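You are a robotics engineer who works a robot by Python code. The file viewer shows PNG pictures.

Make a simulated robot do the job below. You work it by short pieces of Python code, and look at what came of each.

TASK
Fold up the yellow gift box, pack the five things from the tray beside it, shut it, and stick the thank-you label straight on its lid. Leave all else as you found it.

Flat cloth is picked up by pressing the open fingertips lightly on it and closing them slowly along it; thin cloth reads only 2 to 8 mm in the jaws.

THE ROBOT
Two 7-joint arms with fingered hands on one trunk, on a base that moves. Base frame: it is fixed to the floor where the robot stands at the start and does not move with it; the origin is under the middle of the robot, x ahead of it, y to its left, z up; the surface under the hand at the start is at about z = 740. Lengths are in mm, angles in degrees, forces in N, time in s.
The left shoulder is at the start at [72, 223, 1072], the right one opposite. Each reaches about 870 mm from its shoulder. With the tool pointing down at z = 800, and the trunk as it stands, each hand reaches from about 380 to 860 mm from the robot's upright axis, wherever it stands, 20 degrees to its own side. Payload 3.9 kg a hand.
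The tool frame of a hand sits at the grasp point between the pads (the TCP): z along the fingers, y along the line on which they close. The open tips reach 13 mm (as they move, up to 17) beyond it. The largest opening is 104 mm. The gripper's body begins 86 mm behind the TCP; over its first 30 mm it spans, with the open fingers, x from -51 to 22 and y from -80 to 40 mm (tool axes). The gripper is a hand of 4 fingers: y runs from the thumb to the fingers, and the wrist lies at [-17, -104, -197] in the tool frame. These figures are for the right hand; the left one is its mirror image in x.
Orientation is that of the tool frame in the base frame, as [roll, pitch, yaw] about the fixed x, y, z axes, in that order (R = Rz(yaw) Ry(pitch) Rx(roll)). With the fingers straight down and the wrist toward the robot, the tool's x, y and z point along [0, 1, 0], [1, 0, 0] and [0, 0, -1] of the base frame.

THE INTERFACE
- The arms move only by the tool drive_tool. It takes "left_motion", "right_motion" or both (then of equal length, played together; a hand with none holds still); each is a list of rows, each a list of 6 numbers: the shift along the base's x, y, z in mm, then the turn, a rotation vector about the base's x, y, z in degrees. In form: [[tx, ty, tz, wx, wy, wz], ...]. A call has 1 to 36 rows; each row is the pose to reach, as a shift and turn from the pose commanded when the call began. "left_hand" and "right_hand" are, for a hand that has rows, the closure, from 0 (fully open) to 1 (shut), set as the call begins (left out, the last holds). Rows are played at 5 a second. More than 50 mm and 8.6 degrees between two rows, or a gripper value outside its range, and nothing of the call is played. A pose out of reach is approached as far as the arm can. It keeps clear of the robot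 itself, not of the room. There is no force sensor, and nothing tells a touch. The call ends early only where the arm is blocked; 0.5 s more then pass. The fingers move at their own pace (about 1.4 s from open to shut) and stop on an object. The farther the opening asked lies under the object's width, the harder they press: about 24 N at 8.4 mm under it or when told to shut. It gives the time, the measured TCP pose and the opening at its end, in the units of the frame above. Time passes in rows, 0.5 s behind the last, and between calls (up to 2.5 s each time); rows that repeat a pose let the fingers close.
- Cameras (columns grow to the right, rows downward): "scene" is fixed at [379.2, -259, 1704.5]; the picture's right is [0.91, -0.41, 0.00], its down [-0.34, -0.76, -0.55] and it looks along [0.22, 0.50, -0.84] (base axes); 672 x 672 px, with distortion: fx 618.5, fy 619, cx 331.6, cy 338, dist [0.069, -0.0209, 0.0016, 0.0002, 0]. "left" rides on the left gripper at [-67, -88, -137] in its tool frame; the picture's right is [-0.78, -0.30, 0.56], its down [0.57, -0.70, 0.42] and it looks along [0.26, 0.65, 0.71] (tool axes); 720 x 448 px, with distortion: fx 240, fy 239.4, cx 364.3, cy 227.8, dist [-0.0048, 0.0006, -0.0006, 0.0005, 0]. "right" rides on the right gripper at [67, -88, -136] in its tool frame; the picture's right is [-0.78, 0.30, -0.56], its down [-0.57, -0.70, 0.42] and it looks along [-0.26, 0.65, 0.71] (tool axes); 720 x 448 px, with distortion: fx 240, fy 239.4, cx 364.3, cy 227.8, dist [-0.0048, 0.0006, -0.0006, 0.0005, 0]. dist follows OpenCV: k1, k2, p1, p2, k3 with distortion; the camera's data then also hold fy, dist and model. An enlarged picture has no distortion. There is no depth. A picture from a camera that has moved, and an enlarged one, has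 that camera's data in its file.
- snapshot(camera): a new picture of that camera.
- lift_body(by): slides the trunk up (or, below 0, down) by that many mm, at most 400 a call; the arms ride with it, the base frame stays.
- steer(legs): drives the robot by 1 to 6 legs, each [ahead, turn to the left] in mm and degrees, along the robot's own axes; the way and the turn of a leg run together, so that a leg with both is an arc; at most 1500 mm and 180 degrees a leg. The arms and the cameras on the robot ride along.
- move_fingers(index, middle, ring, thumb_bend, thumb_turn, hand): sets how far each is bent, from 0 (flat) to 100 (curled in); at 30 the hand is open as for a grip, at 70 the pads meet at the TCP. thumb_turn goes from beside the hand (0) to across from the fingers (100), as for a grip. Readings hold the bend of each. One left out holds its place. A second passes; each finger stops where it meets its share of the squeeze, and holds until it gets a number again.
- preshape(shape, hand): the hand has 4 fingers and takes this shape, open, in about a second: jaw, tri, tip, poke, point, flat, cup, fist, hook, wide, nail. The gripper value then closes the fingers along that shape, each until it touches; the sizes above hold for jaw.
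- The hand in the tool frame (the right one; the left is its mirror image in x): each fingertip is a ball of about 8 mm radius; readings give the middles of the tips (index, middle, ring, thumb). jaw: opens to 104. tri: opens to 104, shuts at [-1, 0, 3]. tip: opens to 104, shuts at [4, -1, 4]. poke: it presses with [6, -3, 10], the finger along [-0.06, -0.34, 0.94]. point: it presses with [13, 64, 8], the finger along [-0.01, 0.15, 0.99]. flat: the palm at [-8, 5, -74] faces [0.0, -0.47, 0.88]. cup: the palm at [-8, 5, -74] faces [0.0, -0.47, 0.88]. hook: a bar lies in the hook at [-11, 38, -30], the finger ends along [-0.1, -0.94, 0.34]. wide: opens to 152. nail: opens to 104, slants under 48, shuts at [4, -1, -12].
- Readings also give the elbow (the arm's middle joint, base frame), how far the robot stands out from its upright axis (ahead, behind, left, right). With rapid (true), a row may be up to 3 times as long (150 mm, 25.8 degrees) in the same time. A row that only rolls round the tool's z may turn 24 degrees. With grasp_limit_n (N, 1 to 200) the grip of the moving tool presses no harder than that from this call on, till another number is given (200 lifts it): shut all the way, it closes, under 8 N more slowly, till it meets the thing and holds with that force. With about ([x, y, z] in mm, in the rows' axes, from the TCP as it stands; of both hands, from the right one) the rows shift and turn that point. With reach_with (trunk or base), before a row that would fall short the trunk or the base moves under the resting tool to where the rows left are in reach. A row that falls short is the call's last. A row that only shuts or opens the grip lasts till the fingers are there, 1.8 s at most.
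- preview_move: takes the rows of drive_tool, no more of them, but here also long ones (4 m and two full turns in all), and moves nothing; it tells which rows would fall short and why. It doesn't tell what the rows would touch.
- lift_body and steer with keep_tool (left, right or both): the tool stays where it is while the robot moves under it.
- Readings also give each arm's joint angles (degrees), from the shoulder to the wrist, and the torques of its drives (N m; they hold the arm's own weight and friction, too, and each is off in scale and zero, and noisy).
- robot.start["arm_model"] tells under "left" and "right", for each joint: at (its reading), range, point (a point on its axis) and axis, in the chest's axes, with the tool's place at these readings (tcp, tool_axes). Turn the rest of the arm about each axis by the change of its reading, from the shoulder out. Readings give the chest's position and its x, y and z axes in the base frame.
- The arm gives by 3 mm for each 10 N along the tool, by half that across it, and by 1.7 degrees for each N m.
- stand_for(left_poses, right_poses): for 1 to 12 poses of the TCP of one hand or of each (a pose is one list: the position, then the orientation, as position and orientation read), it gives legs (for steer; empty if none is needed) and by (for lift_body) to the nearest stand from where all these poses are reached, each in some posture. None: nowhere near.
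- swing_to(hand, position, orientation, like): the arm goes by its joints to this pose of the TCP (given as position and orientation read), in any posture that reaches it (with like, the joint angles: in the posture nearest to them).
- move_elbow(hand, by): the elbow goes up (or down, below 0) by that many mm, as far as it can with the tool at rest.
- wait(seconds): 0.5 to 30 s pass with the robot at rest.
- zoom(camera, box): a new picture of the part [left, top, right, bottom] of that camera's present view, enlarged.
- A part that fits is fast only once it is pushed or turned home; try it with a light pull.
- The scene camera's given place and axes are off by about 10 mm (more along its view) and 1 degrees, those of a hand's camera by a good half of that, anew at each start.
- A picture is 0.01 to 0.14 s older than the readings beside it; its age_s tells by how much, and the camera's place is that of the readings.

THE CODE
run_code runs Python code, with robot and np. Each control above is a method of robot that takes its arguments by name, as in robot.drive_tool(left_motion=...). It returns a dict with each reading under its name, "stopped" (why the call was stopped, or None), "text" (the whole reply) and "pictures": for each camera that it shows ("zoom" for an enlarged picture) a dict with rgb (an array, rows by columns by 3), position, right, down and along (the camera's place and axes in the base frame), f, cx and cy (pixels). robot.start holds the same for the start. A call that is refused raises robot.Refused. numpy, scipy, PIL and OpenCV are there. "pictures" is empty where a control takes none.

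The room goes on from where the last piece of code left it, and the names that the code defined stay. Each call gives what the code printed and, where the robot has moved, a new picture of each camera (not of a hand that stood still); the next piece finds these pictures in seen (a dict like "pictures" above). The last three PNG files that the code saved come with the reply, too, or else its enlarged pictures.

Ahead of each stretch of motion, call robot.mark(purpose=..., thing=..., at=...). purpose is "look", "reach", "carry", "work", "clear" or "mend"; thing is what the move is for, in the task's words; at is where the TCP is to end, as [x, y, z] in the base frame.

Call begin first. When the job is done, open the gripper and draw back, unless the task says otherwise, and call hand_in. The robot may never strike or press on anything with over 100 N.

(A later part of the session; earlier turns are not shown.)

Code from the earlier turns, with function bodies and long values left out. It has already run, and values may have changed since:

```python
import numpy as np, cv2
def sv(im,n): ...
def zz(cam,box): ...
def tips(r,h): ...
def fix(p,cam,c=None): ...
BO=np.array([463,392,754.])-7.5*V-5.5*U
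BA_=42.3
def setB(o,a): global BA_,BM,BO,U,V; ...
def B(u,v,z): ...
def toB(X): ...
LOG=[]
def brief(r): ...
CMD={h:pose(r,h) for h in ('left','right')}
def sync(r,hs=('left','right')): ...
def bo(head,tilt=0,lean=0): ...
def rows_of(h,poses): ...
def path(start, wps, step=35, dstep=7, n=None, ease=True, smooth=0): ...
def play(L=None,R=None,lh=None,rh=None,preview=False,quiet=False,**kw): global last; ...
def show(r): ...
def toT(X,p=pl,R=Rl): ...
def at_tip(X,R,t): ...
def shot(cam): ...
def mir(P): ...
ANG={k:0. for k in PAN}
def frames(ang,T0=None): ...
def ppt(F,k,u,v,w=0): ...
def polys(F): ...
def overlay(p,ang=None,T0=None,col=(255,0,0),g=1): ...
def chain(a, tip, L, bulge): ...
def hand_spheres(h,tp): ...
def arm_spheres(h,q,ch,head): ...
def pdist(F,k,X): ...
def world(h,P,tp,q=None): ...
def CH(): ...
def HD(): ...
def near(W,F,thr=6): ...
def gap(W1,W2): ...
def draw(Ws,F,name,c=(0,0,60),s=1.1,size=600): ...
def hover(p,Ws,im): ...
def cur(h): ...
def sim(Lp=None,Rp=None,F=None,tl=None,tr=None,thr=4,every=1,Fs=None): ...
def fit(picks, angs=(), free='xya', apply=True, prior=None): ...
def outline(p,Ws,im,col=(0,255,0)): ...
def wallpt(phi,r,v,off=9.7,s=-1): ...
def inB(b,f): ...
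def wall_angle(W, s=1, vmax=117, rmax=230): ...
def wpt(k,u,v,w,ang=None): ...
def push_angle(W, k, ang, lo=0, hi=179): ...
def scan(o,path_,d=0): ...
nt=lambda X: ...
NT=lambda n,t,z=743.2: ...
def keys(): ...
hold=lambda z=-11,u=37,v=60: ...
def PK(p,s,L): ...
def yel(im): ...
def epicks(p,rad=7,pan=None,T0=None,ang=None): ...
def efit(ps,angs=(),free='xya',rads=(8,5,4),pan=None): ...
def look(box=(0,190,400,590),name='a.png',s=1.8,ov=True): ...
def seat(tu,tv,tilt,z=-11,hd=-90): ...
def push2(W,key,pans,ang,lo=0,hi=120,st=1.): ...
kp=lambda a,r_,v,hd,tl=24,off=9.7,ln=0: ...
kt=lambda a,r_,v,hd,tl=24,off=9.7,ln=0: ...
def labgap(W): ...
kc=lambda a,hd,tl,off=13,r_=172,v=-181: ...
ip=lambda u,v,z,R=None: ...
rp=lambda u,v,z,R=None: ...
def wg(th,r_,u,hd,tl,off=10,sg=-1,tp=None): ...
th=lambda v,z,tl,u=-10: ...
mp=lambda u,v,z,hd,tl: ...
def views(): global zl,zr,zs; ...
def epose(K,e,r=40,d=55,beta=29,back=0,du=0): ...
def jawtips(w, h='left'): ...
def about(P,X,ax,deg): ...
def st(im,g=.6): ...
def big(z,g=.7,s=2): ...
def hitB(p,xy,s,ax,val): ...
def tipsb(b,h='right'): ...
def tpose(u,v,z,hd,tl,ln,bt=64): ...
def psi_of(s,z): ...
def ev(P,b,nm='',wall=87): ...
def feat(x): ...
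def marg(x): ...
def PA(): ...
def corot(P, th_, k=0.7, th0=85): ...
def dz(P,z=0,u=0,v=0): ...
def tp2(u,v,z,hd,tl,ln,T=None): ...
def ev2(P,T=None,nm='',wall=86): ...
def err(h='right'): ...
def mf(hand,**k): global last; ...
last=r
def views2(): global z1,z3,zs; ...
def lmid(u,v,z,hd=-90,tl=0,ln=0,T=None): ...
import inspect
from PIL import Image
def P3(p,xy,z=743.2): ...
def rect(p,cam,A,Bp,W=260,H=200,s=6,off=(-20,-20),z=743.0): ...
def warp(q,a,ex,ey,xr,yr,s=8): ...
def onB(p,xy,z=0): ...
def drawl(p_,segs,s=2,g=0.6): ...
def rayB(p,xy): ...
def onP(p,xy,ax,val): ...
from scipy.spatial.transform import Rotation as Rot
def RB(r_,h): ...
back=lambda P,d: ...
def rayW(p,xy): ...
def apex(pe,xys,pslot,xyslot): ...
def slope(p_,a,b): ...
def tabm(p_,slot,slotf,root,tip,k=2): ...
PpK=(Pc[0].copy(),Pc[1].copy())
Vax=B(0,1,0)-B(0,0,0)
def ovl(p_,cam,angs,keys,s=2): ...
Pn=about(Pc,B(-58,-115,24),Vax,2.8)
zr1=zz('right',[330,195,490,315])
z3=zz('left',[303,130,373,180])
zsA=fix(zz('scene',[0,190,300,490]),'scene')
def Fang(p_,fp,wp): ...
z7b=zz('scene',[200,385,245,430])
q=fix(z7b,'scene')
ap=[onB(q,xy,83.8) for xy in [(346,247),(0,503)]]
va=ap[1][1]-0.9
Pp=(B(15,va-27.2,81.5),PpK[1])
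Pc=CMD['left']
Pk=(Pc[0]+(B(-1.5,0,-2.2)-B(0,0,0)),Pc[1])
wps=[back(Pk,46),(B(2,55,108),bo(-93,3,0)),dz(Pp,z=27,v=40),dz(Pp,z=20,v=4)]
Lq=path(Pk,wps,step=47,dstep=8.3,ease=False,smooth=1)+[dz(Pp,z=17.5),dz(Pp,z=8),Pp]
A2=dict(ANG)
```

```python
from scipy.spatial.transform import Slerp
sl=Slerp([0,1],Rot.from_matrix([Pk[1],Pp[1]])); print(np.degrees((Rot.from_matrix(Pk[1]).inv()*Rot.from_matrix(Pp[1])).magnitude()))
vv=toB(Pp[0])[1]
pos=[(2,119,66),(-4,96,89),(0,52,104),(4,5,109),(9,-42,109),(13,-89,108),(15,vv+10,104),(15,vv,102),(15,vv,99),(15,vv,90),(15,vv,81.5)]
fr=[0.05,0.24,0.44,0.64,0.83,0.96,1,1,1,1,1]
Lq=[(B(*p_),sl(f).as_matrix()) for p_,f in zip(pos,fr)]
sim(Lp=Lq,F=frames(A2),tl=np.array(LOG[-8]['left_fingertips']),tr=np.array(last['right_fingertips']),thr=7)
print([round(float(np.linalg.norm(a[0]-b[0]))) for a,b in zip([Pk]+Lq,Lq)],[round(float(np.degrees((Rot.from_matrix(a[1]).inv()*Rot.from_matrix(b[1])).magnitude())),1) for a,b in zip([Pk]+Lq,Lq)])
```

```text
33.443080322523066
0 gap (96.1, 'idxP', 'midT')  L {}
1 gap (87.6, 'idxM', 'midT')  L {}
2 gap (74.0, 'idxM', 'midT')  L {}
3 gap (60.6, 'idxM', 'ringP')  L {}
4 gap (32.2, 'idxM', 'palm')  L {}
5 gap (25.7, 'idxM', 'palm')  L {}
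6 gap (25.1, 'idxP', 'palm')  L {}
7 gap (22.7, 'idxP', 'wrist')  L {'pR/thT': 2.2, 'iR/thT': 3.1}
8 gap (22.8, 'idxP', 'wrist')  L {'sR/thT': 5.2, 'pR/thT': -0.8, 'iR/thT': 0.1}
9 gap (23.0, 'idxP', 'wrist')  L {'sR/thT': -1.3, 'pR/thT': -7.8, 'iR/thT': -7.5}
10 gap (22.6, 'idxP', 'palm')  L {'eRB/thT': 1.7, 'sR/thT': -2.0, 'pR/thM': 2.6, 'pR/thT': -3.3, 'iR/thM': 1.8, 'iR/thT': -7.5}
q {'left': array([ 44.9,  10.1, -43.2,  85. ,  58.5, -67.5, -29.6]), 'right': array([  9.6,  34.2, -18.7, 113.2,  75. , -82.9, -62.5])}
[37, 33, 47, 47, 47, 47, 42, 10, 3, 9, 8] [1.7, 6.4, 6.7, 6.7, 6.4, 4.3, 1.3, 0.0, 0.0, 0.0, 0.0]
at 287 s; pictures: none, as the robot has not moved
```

```python
robot.mark(purpose='work',thing='back wall of the yellow gift box',at=list(np.round(Pk[0],0)))
r=play(L=[Pk])
zsA=fix(zz('scene',[0,190,300,490]),'scene'); ANG['K']=89.5
BOs=(BO.copy(),BA_)
efit([zsA],angs=('K',),free='',rads=(10,6,4))
robot.mark(purpose='work',thing='right side wall of the yellow gift box',at=list(np.round(Pp[0],0)))
r=play(L=Lq,lh=0.76)
za_=zz('left',[400,333,440,358]); sv(np.array(Image.fromarray(st(za_['rgb'])).resize((1440,900),Image.BICUBIC)),'a.png')
z6c=zz('right',[520,350,600,410]); sv(st(z6c['rgb']),'b.png')
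zsA=fix(zz('scene',[0,190,300,490]),'scene'); ANG['K']=87
efit([zsA],angs=('K',),rads=(14,8,5,4))
```

```text
t=287.7 stopped=None base=[-190.6, 167.4, 15.5] chest=[-193.7, 167.9, 1141.4]
 left B[ 22.2 121.   37.7] w=0.0 bend=[70.0, 71.0, 71.0, 70.0, 100.0] q=[12, 43, -31, 117, 55, -52, -64] elbow=[-155.6, 598.8, 929.3]
 right B[ -75.1 -113.    21.6] w=53.6 bend=[36.0, 3.0, 72.0, 57.0, 100.0] q=[10, 34, -19, 113, 75, -83, -63] elbow=[47.5, -151.6, 904.5]
   left err [-1.5  0.9  1.5] [ 0.  -0.1 -0.2] tips [[18.2, 116.6, 29.4], [32.4, 114.7, 41.1], [46.1, 112.8, 54.2], [24.4, 129.0, 35.3]]
   right err [ 0.3  0.4 -0.8] [ 0.  -0.5  0.6] tips [[-92.3, -61.3, 26.1], [-75.5, -13.4, 47.8], [-45.9, -106.9, 28.1], [-74.3, -127.6, 20.3]]
n,t [382.  215.9] head 3.2 zrp [0. 0. 0.] {'K': 90.2} med res 0.53 {'base': 13, 'F': 11, 'K': 4, 'tuck': 23, 'eLF': 4, 'eLB': 3, 'eRB': 9, 'dL': 12, 'dR': 11, 'sL': 4, 'pL': 1, 'iL': 17, 'sR': 11}
t=290.4 stopped=None base=[-190.6, 167.3, 15.5] chest=[-193.2, 168.5, 1142.2]
 left B[  13.9 -137.5   80.7] w=36.3 bend=[56.0, 56.0, 56.0, 56.0, 100.0] q=[46, 13, -46, 86, 61, -66, -28] elbow=[42.2, 476.6, 958.9]
 right B[ -74.7 -111.9   22.5] w=54.5 bend=[37.0, 9.0, 73.0, 57.0, 100.0] q=[10, 34, -19, 113, 75, -83, -63] elbow=[46.8, -154.2, 904.2]
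   left err [-1.1  3.  -0.8] [ 0.3  0.1 -0.1] tips [[7.3, -164.5, 79.9], [26.0, -163.8, 79.1], [46.6, -161.7, 83.7], [12.7, -110.3, 74.6]]
   right err [0.7 1.5 0.1] [-0.  -0.2  0.1] tips [[-90.5, -60.3, 28.9], [-72.3, -20.7, 41.2], [-44.8, -108.3, 30.1], [-73.2, -127.0, 21.9]]
n,t [385.1 212. ] head 2.7 zrp [0. 0. 0.] {'K': 89.3} med res 1.15 {'base': 9, 'F': 10, 'K': 1, 'lid': 15, 'tuck': 5, 'eLF': 2, 'eRB': 1, 'dR': 5, 'sL': 4, 'sR': 5}
at 290 s; pictures: scene, left, a.png, b.png
```

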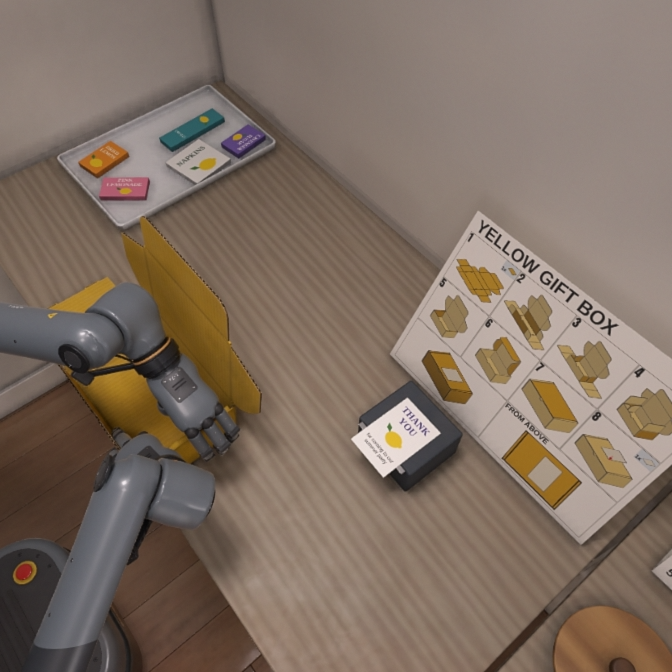

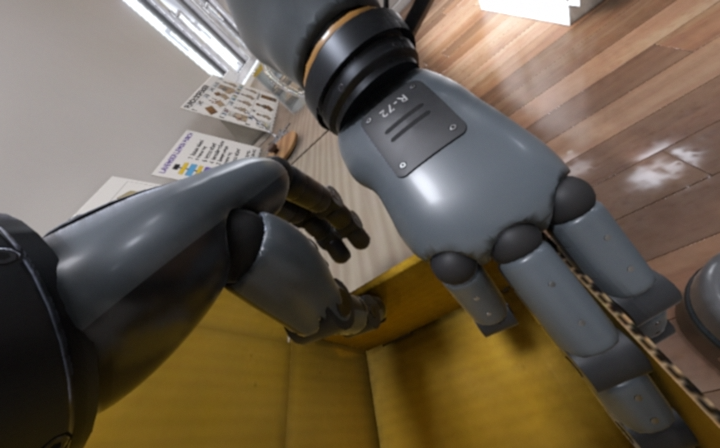

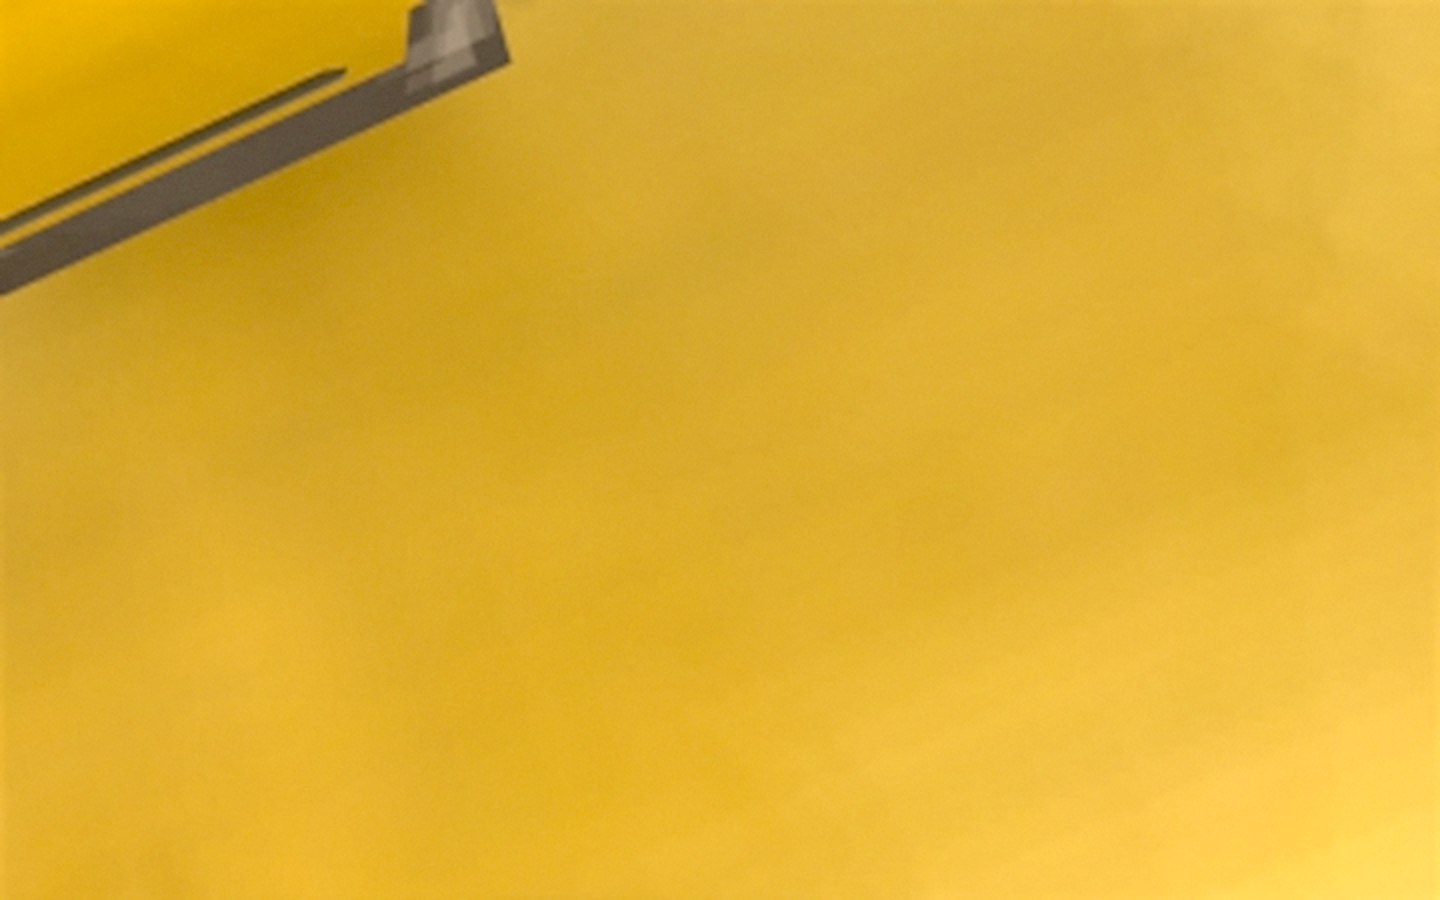

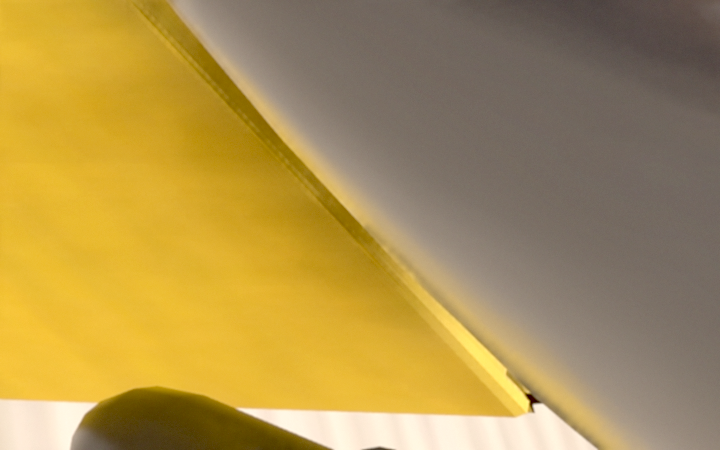

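```python
zsA=fix(zz('scene',[0,190,300,490]),'scene')
setB_=setB
ANG['K']=85
efit([zsA],angs=('K',),rads=(20,14,8,5,4))
efit([zsA],angs=('K',),rads=(8,5,4))
look()
z7b=zz('scene',[190,375,260,445]); sv(st(z7b['rgb']),'b.png')
zl_=zz('left',[270,240,470,380]); sv(st(zl_['rgb']),'c.png')
print([np.round(toB(x),1).tolist() for x in tips(last,'left')],[np.round(toB(x),1).tolist() for x in tips(last,'right')])
```

```text
n,t [383.4 207.9] head 1.3 zrp [0. 0. 0.] {'K': 83.1} med res 1.03 {'base': 6, 'F': 11, 'K': 3, 'lid': 3, 'tuck': 24, 'eLF': 2, 'eRB': 3, 'dL': 9, 'dR': 14, 'sL': 4, 'pR': 1}
n,t [383.4 207.8] head 1.3 zrp [0. 0. 0.] {'K': 83.1} med res 0.95 {'base': 6, 'F': 11, 'K': 3, 'lid': 3, 'tuck': 24, 'eLF': 2, 'eRB': 3, 'dL': 9, 'dR': 14, 'sL': 4, 'pR': 1, 'iR': 1}
[[11.4, -156.0, 79.9], [30.0, -154.7, 79.1], [50.6, -152.0, 83.7], [15.0, -101.7, 74.6]] [[-89.7, -55.1, 28.9], [-72.8, -14.9, 41.2], [-42.6, -101.6, 30.1], [-70.3, -121.1, 21.9]]
at 290 s; pictures: a.png, b.png, c.png
```

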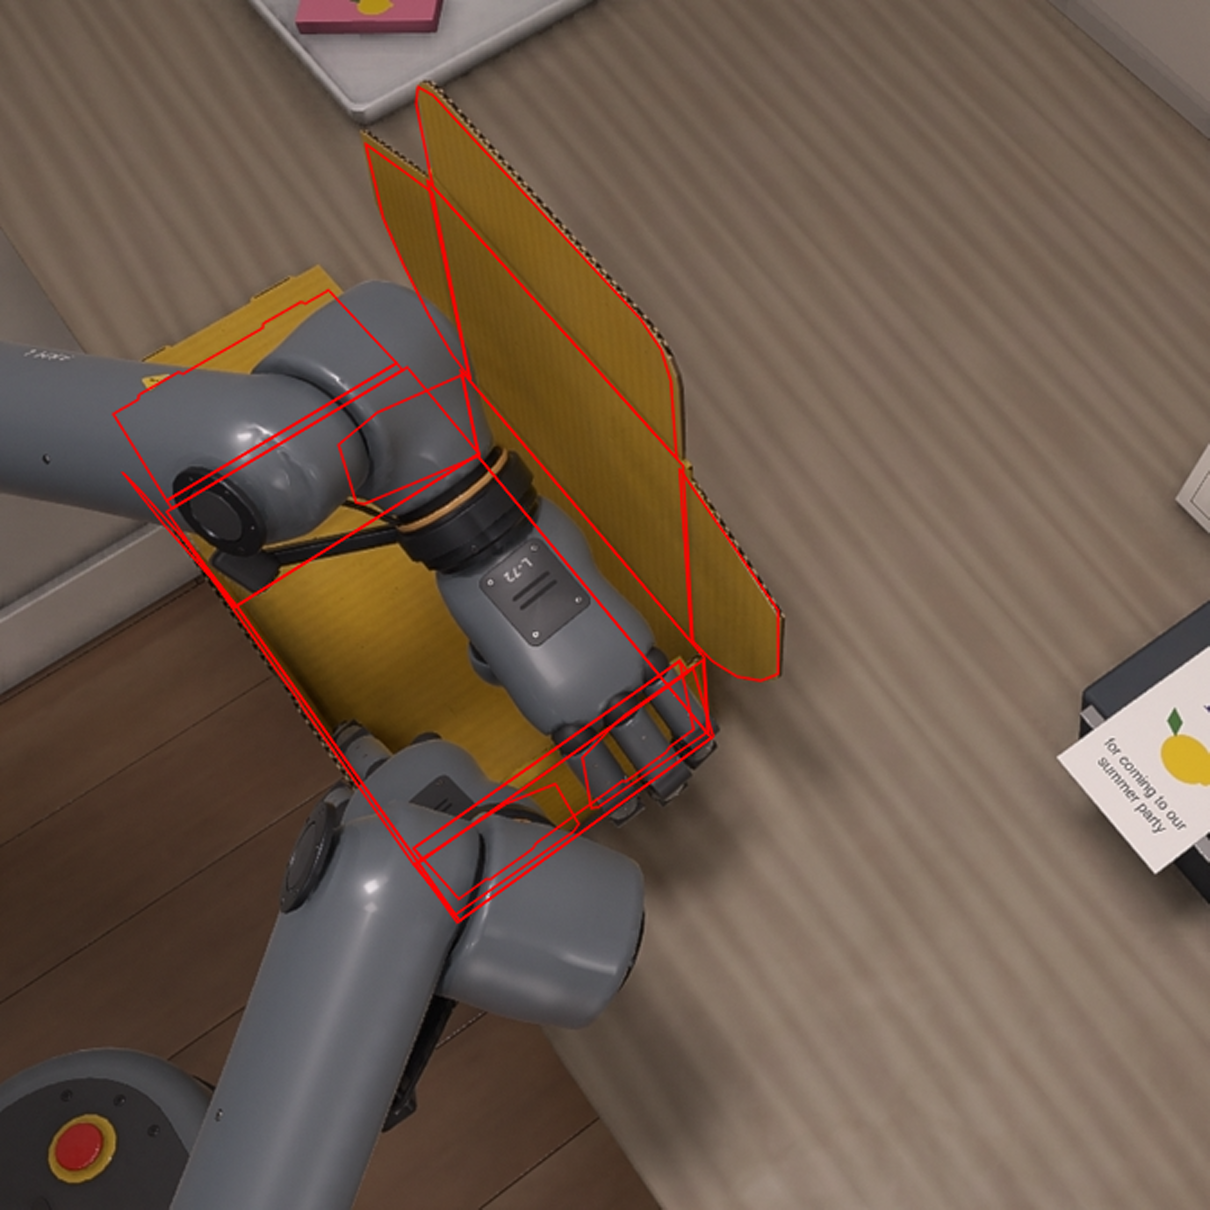

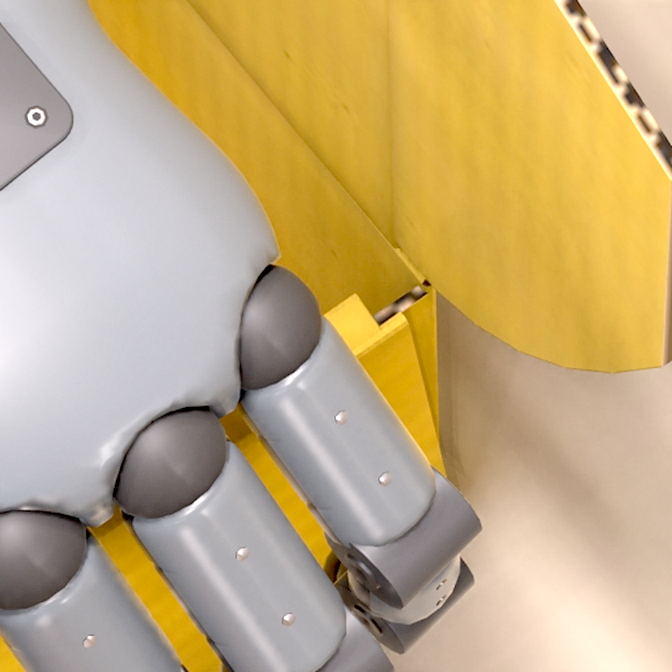

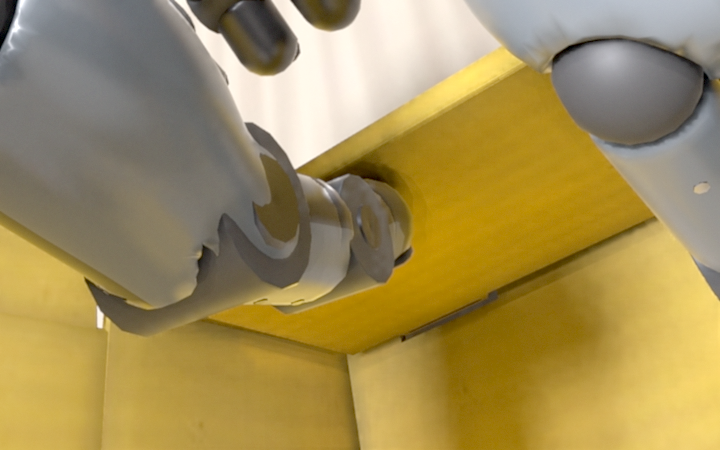

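```python
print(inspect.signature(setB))
BO[:]=BOs[0]; 
setB(BOs[0],BOs[1]) if len(inspect.signature(setB).parameters)==2 else None
print(np.round(nt(BO),1),BA_,[np.round(toB(x),1).tolist() for x in tips(last,'right')])
```

```text
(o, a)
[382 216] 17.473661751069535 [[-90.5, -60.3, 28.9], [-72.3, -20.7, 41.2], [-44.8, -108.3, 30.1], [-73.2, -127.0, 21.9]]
at 290 s; pictures: none, as the robot has not moved
```

```python
Pc=CMD['left']
Ph=(B(17,-117.0,70),Pc[1])
robot.mark(purpose='mend',thing='right side wall of the yellow gift box',at=list(np.round(Ph[0],0)))
r=play(L=[(B(16,-128,78),Pc[1]),Ph])
r=play(L=[Ph],lh=1.0)
zsA=fix(zz('scene',[0,190,300,490]),'scene'); ANG['K']=83.3
efit([zsA],angs=('K',),rads=(14,8,5,4))
look()
za_=zz('left',[370,270,440,314]); sv(st(za_['rgb']),'b.png')
print(last['left_fingertips'])
```

```text
t=291.3 stopped=None base=[-190.6, 167.4, 15.5] chest=[-193.2, 168.5, 1142.3]
 left B[  18.  -115.3   67.7] w=35.2 bend=[56.0, 56.0, 56.0, 57.0, 100.0] q=[44, 15, -45, 87, 62, -65, -31] elbow=[27.6, 488.4, 953.3]
 right B[ -74.7 -111.7   22.7] w=54.5 bend=[37.0, 9.0, 73.0, 57.0, 100.0] q=[10, 34, -19, 113, 75, -83, -63] elbow=[48.5, -152.9, 907.2]
   left err [ 1.   1.7 -2.3] [-0.   0.  -0.1] tips [[11.3, -142.4, 67.0], [30.0, -141.7, 66.3], [50.6, -139.6, 70.9], [17.7, -88.9, 62.0]]
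   right err [0.7 1.6 0.3] [-0.1 -0.2  0.2] tips [[-90.7, -60.2, 29.0], [-72.7, -20.0, 40.3], [-44.9, -108.1, 30.3], [-73.3, -126.8, 22.1]]
t=293.9 stopped=None base=[-190.6, 167.3, 15.5] chest=[-193.1, 168.5, 1142.2]
 left B[  17.8 -115.5   68. ] w=7.1 bend=[66.0, 65.0, 63.0, 71.0, 100.0] q=[44, 15, -45, 87, 62, -66, -31] elbow=[27.6, 488.4, 953.3]
 right B[ -74.6 -112.9   22.3] w=54.5 bend=[37.0, 10.0, 73.0, 57.0, 100.0] q=[10, 34, -19, 113, 75, -83, -63] elbow=[47.2, -154.2, 907.0]
   left err [ 0.8  1.5 -2. ] [ 0.3  0.1 -0.3] tips [[10.4, -128.9, 65.2], [29.9, -130.4, 65.2], [49.7, -130.4, 71.6], [18.5, -109.5, 65.7]]
   right err [ 0.8  0.4 -0.1] [-0.2 -0.4  0.2] tips [[-90.5, -61.4, 28.4], [-71.6, -23.1, 39.4], [-45.3, -108.4, 29.6], [-73.1, -128.0, 21.8]]
n,t [384.  212.6] head 1.9 zrp [0. 0. 0.] {'K': 83.5} med res 0.78 {'base': 14, 'F': 11, 'K': 7, 'lid': 3, 'tuck': 24, 'eLF': 2, 'eRB': 7, 'dL': 12, 'dR': 14, 'sL': 4, 'sR': 10}
[[-8.1, 12.8, 3.8], [11.3, 15.0, 4.7], [31.3, 16.4, -0.9], [0.9, -6.2, 1.7]]
at 294 s; pictures: scene, left, a.png, b.png
```

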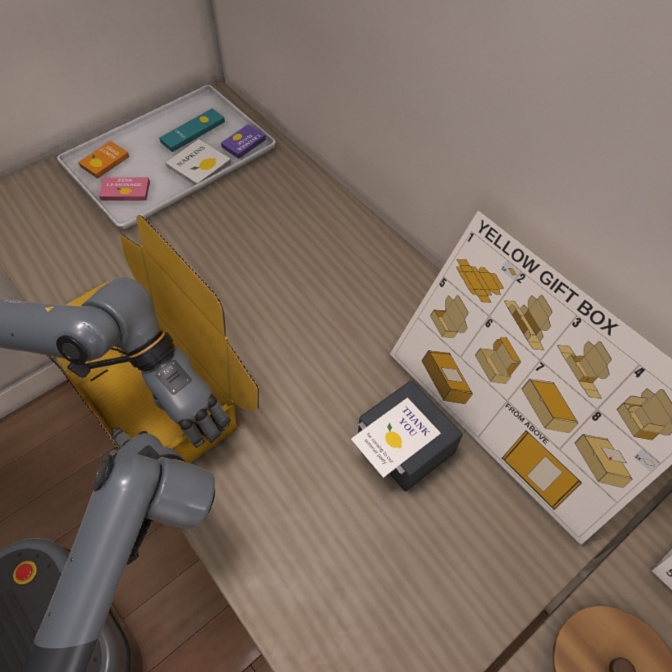

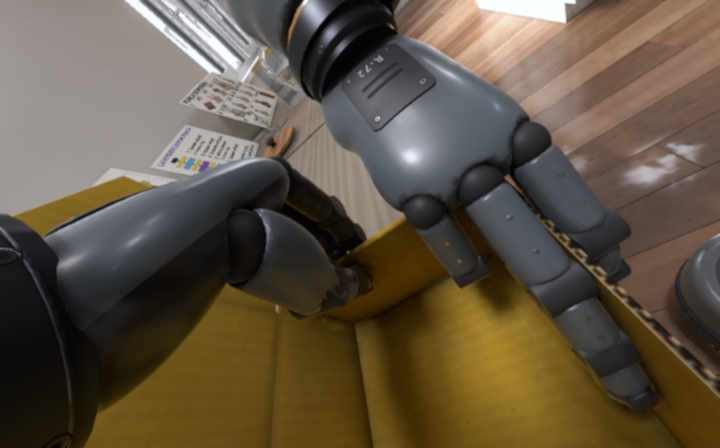

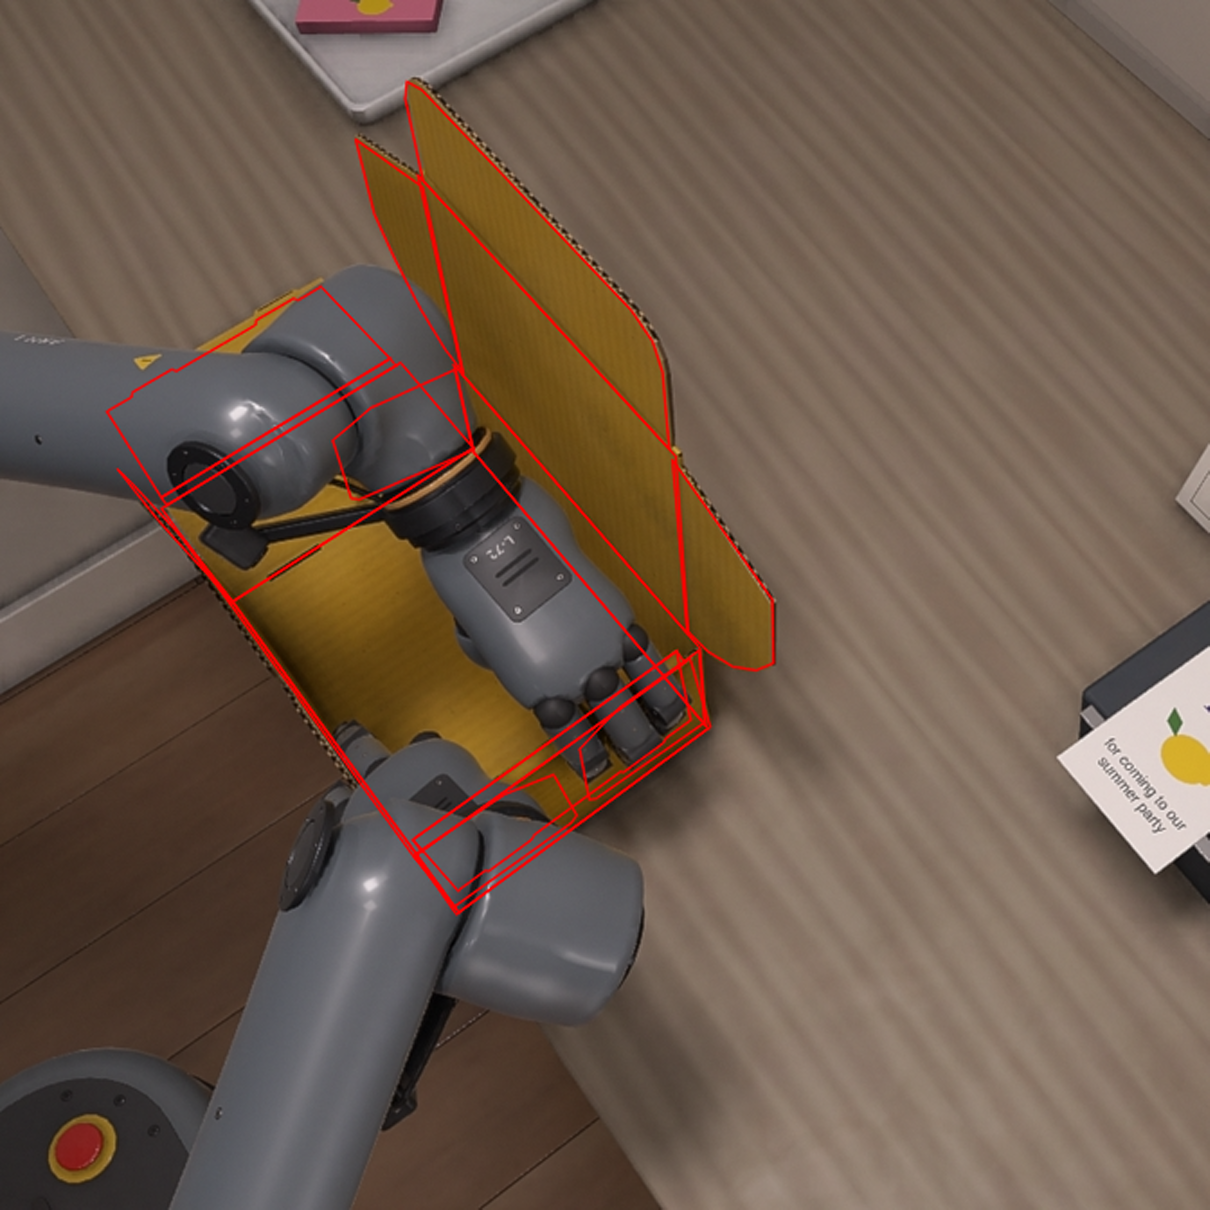

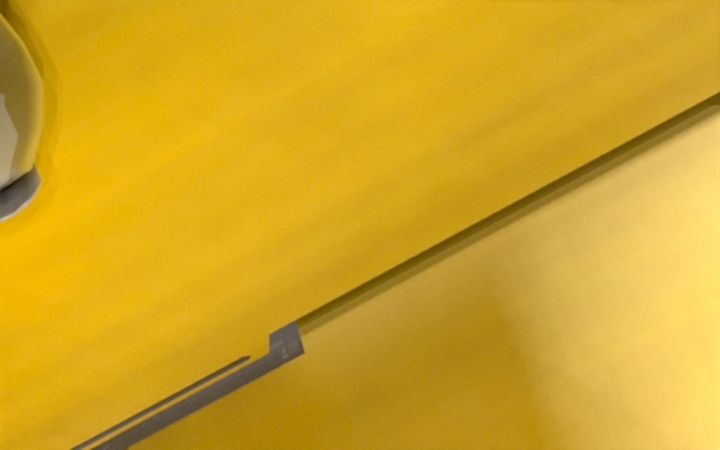

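```python
print(last['text'].split('turn about')[-1][:60] if 'turn about' in last['text'] else '', robot.start['arm_model']['right'][6]['range'] if isinstance(robot.start['arm_model']['right'],list) else list(robot.start['arm_model']['right'].keys()))
Pc=CMD['right']
print(np.round(toB(Pc[0]),1),np.round(RB(last,'right'),3).tolist())
A2=dict(ANG); A2.update(pR=62,iR=118,eLB=85,F=88)
trn=np.array([[12,58,3],[-11,34,4],[-33,30,0],[0,-32,2.]])
Pn=(B(-71,-116.5,58),bo(98,3,-3))
print(np.round([toB(Pn[0]+Pn[1]@t) for t in trn],1), np.round([toB(Pn[0]+Pn[1]@np.array(t)) for t in [(-11,11,4),(-30,10,0),(0,-11,3)]],1))
Rp=path(Pc,[dz(Pc,z=18),Pn],step=14,dstep=4)
sim(Rp=Rp,F=frames(A2),tl=np.array(last['left_fingertips']),tr=trn,thr=3)
```

```text
the tool's z of: [70.0, -80.0]
trunk travel left (down, up) ['at', 'range', 'point', 'axis', 'slides', 'tcp', 'tool_axes']
[ -74.8 -111.7   22.4] [[-0.992, -0.109, 0.067], [-0.1, 0.987, 0.129], [-0.08, 0.121, -0.989]]
[[ -91.   -60.7   57.4]
 [ -64.8  -81.1   56.4]
 [ -42.6  -82.3   61.3]
 [ -66.4 -148.    54.3]] [[ -61.5 -103.9   55.2]
 [ -42.7 -102.4   60.1]
 [ -69.3 -127.2   54.4]]
0 gap (25.2, 'idxP', 'palm')  R {'F/idxP': 1.8, 'F/idxM': 1.8, 'F/idxT': 1.8, 'F/midP': 0.8, 'F/midM': 0.8, 'F/midT': 2.2}
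1 gap (24.3, 'idxP', 'palm')  R {'F/idxP': 1.6, 'F/idxM': 1.5, 'F/idxT': 1.5, 'F/midP': 1.1, 'F/midM': 1.1, 'F/midT': 2.5}
2 gap (21.5, 'idxP', 'palm')  R {'F/idxP': 1.7, 'F/idxM': 0.5, 'F/idxT': 0.5, 'F/midM': 2.6}
3 gap (17.8, 'palm', 'palm')  R {'F/idxM': -0.8, 'F/idxT': -0.6}
4 gap (16.3, 'palm', 'palm')  R {'F/idxM': -1.4, 'F/idxT': -1.2}
q {'left': array([ 44. ,  15.1, -45. ,  87.5,  61.9, -65.4, -30.3]), 'right': array([ 14.3,  36.1, -18.9, 115.7,  75.7, -88.6, -57.4])}
at 294 s; pictures: none, as the robot has not moved
```

```python
robot.mark(purpose='mend',thing='right side wall of the yellow gift box',at=list(np.round(Pn[0],0)))
r=mf('right',ring=60,thumb_bend=50,index=32)
r=play(R=Rp)
zsA=fix(zz('scene',[0,190,300,490]),'scene')
efit([zsA],angs=('K',),rads=(14,8,5,4))
zr1=zz('right',[310,200,530,360]); sv(np.array(Image.fromarray(st(zr1['rgb'])).resize((1440,900),Image.BICUBIC)),'a.png')
za_=zz('left',[370,270,440,314]); sv(st(za_['rgb']),'b.png')
```

```text
t=295.2 stopped=None base=[-190.6, 167.3, 15.5] chest=[-193.2, 168.5, 1142.2]
 left B[  17.6 -113.1   69.3] w=7.1 bend=[66.0, 65.0, 64.0, 71.0, 100.0] q=[44, 15, -45, 87, 62, -66, -30] elbow=[27.6, 488.4, 953.3]
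 right B[ -74.6 -111.2   22. ] w=78.1 bend=[25.0, 10.0, 61.0, 51.0, 100.0] q=[9, 34, -19, 113, 75, -83, -63] elbow=[46.8, -155.1, 905.8]
   left err [-0.   0.2 -0.7] [ 0.1 -0.1 -0.3] tips [[10.4, -126.7, 66.5], [29.9, -127.8, 66.6], [49.2, -126.4, 72.7], [18.2, -107.1, 67.0]]
   right err [ 0.3  0.5 -0.4] [ 0.  -0.4  0.2] tips [[-95.1, -47.2, 28.9], [-73.2, -20.0, 40.1], [-46.0, -88.3, 28.6], [-72.1, -137.1, 18.1]]
t=296.7 stopped=None base=[-190.6, 167.3, 15.5] chest=[-193.2, 168.5, 1142.2]
 left B[  17.7 -113.2   69.8] w=7.1 bend=[66.0, 65.0, 64.0, 71.0, 100.0] q=[44, 15, -45, 87, 62, -66, -31] elbow=[30.3, 486.9, 953.8]
 right B[ -71.7 -117.2   57.8] w=81.3 bend=[22.0, 10.0, 61.0, 60.0, 100.0] q=[14, 36, -19, 116, 76, -88, -58] elbow=[73.0, -154.7, 918.4]
   left err [ 0.1  0.2 -0.2] [ 0.2  0.1 -0.1] tips [[10.6, -126.8, 67.0], [30.1, -127.8, 67.0], [50.3, -127.8, 72.0], [17.9, -107.8, 67.5]]
   right err [-0.7 -0.7 -0.2] [-0.5 -0.2  0.2] tips [[-94.9, -51.0, 62.0], [-73.7, -24.9, 68.1], [-44.0, -92.8, 62.0], [-68.4, -143.3, 56.0]]
n,t [382.7 212.5] head 2.5 zrp [0. 0. 0.] {'K': 81.6} med res 0.72 {'base': 10, 'F': 10, 'K': 4, 'lid': 3, 'tuck': 25, 'eLF': 3, 'eRB': 5, 'dL': 11, 'dR': 13, 'sL': 2, 'sR': 5, 'pR': 1}
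at 297 s; pictures: scene, right, a.png, b.png
```

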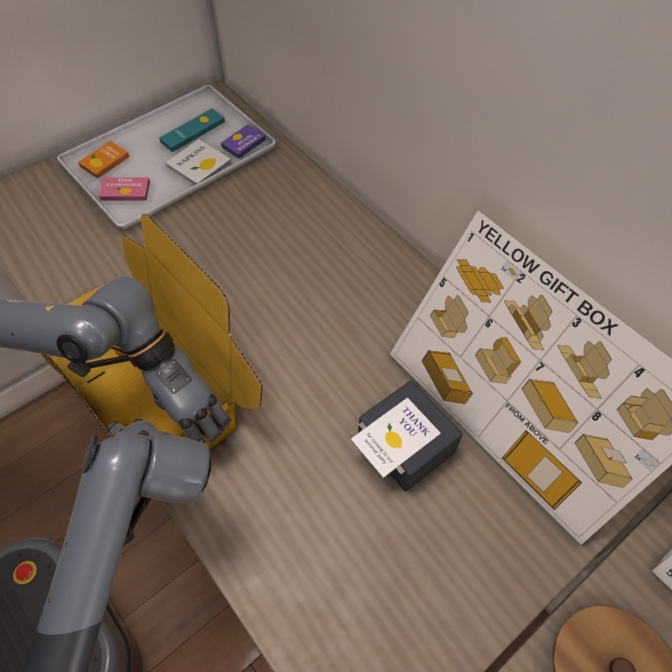

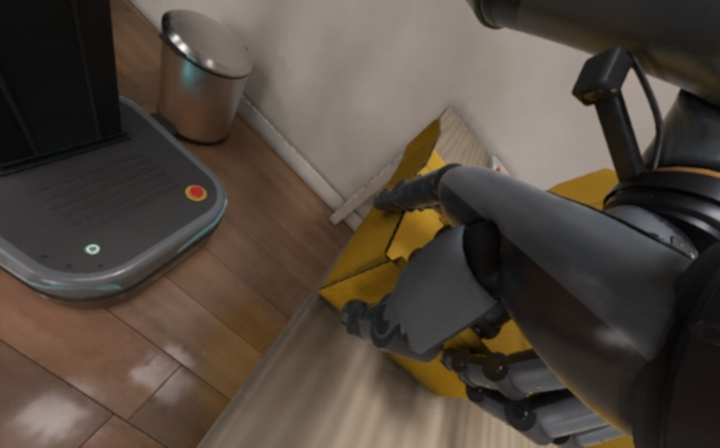

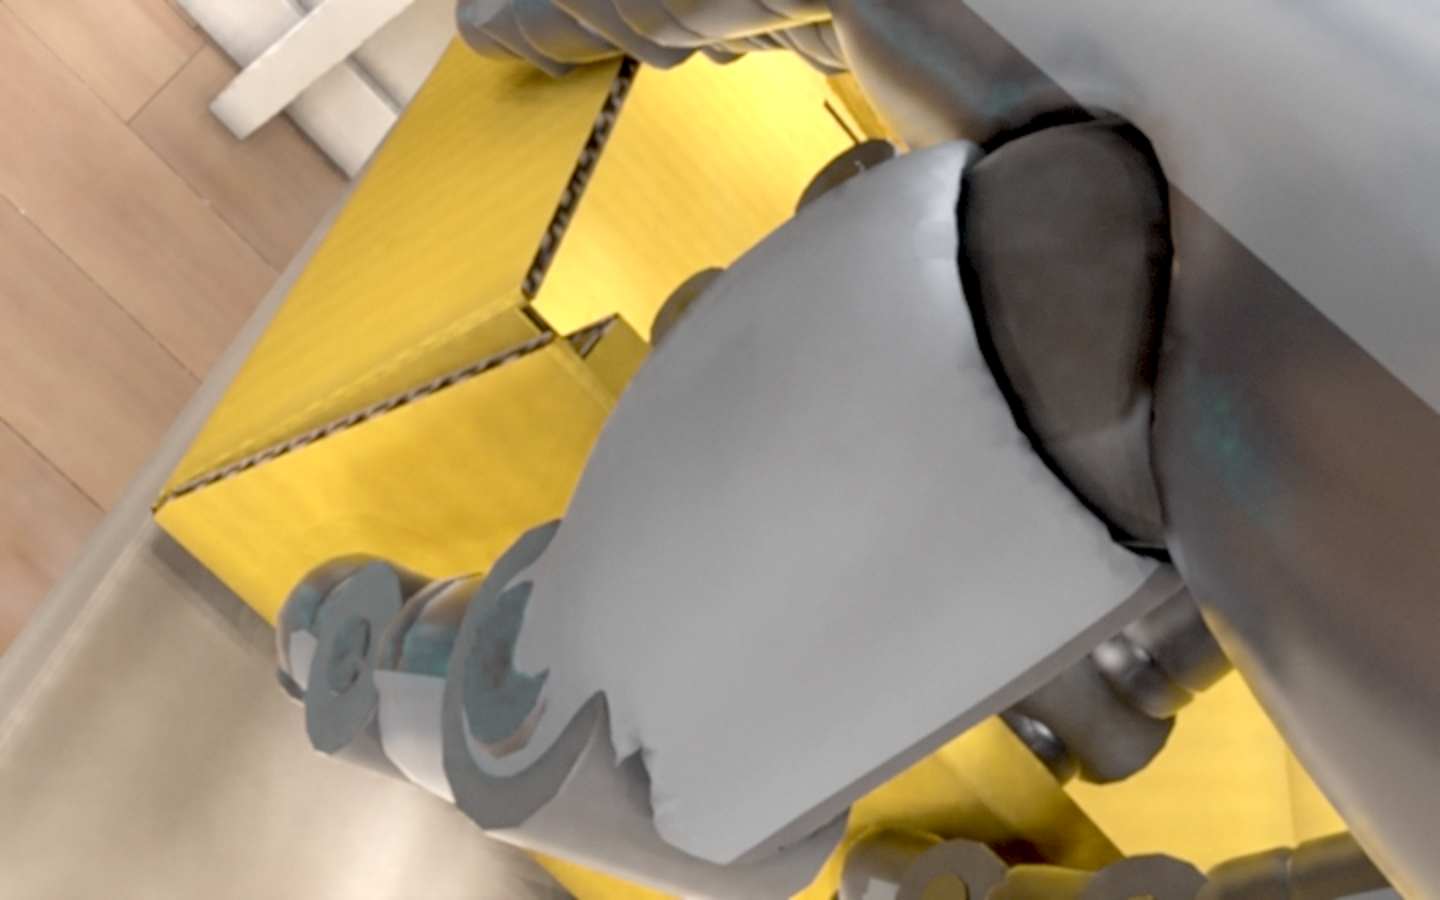

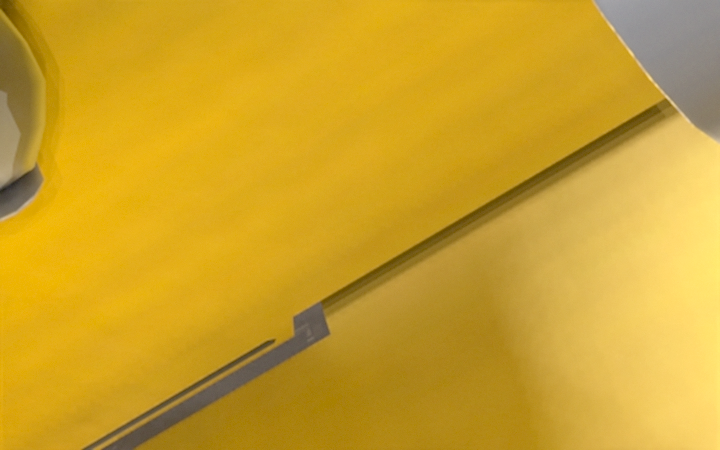

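```python
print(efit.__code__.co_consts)
zlA=fix(zz('left',[250,180,700,440]),'left'); zrA=fix(zz('right',[300,100,640,420]),'right')
ANG['F']=85
try:
    efit([zsA,zrA],angs=('K','F'),free='xyazrp',rads=(10,8,5,4))
except Exception as e: print(e)
Fang(zr1,[(230,452),(522,293)],[(230,480),(548,343)])
tabm(za_,(330,333),(322,303),(295,316),(293,337),k=1)
look()
```

```text
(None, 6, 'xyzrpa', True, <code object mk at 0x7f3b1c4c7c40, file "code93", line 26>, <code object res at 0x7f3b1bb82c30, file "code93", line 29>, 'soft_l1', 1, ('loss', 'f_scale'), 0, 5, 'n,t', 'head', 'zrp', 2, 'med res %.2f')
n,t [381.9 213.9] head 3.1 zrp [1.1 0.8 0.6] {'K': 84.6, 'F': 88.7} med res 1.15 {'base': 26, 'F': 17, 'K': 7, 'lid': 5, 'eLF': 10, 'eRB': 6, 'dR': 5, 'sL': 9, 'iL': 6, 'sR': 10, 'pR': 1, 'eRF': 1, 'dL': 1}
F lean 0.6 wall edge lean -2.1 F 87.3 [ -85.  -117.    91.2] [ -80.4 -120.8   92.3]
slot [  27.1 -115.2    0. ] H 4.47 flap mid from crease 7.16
at 297 s; pictures: a.png
```

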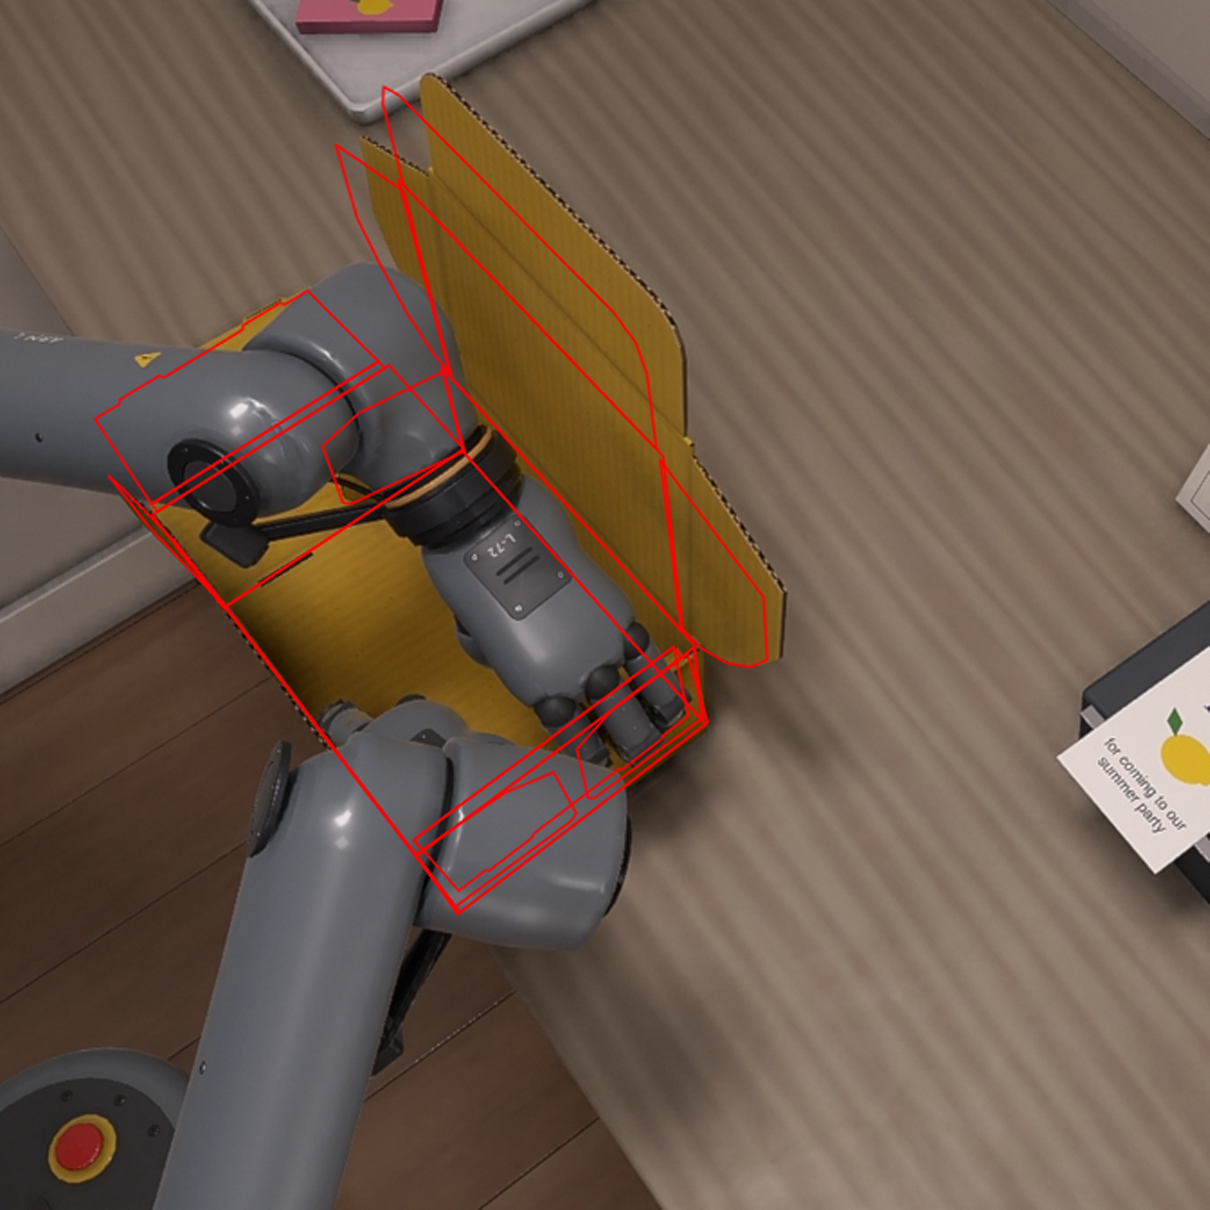

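```python
setB(NT(382.7,212.5,743.2),14.3+2.5)
print(np.round(BM,3) if 'BM' in globals() else '', np.round(BO,1))
ANG.update(K=83,F=87)
Pc=CMD['left']
robot.mark(purpose='work',thing='right inner flap of the yellow gift box',at=list(np.round(dz(Pc,z=-12)[0],0)))
r=play(L=[dz(Pc,z=-4),dz(Pc,z=-8),dz(Pc,z=-12)])
zsA=fix(zz('scene',[0,190,300,490]),'scene')
efit([zsA],angs=('K',),rads=(14,8,5,4))
zr1=zz('right',[310,200,530,360]); sv(np.array(Image.fromarray(st(zr1['rgb'])).resize((1440,900),Image.BICUBIC)),'a.png')
za_=zz('left',[370,270,440,314]); sv(st(za_['rgb']),'b.png')
```

```text
[[ 1.  -0.3  0. ]
 [ 0.3  1.   0. ]
 [ 0.   0.   1. ]] [318.4 300.4 743.2]
t=297.8 stopped=None base=[-190.6, 167.3, 15.5] chest=[-196.1, 168.2, 1143.4]
 left B[  17.1 -112.9   65.3] w=7.2 bend=[67.0, 65.0, 64.0, 71.0, 100.0] q=[44, 15, -45, 87, 62, -65, -31] elbow=[29.5, 487.1, 951.0]
 right B[ -72.2 -117.4   58.7] w=84.8 bend=[19.0, 10.0, 61.0, 60.0, 100.0] q=[14, 36, -19, 116, 76, -88, -58] elbow=[73.0, -154.7, 918.4]
   left err [-0.7  0.5  7.3] [-0.2 -0.4 -0.4] tips [[9.8, -126.5, 62.6], [29.3, -126.3, 64.9], [48.0, -127.9, 68.9], [17.5, -107.6, 62.9]]
   right err [-1.3 -1.7  0.7] [-0.2 -0.2  0.3] tips [[-96.3, -48.0, 64.6], [-73.2, -25.1, 69.5], [-44.2, -93.2, 63.0], [-69.0, -143.5, 56.8]]
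n,t [384.  211.4] head 2.4 zrp [0. 0. 0.] {'K': 84.5} med res 0.61 {'base': 6, 'F': 10, 'K': 8, 'lid': 3, 'tuck': 24, 'eLF': 2, 'eRB': 7, 'dL': 10, 'dR': 13, 'sL': 5, 'iL': 2, 'sR': 7}
at 298 s; pictures: scene, right, left, a.png, b.png
```

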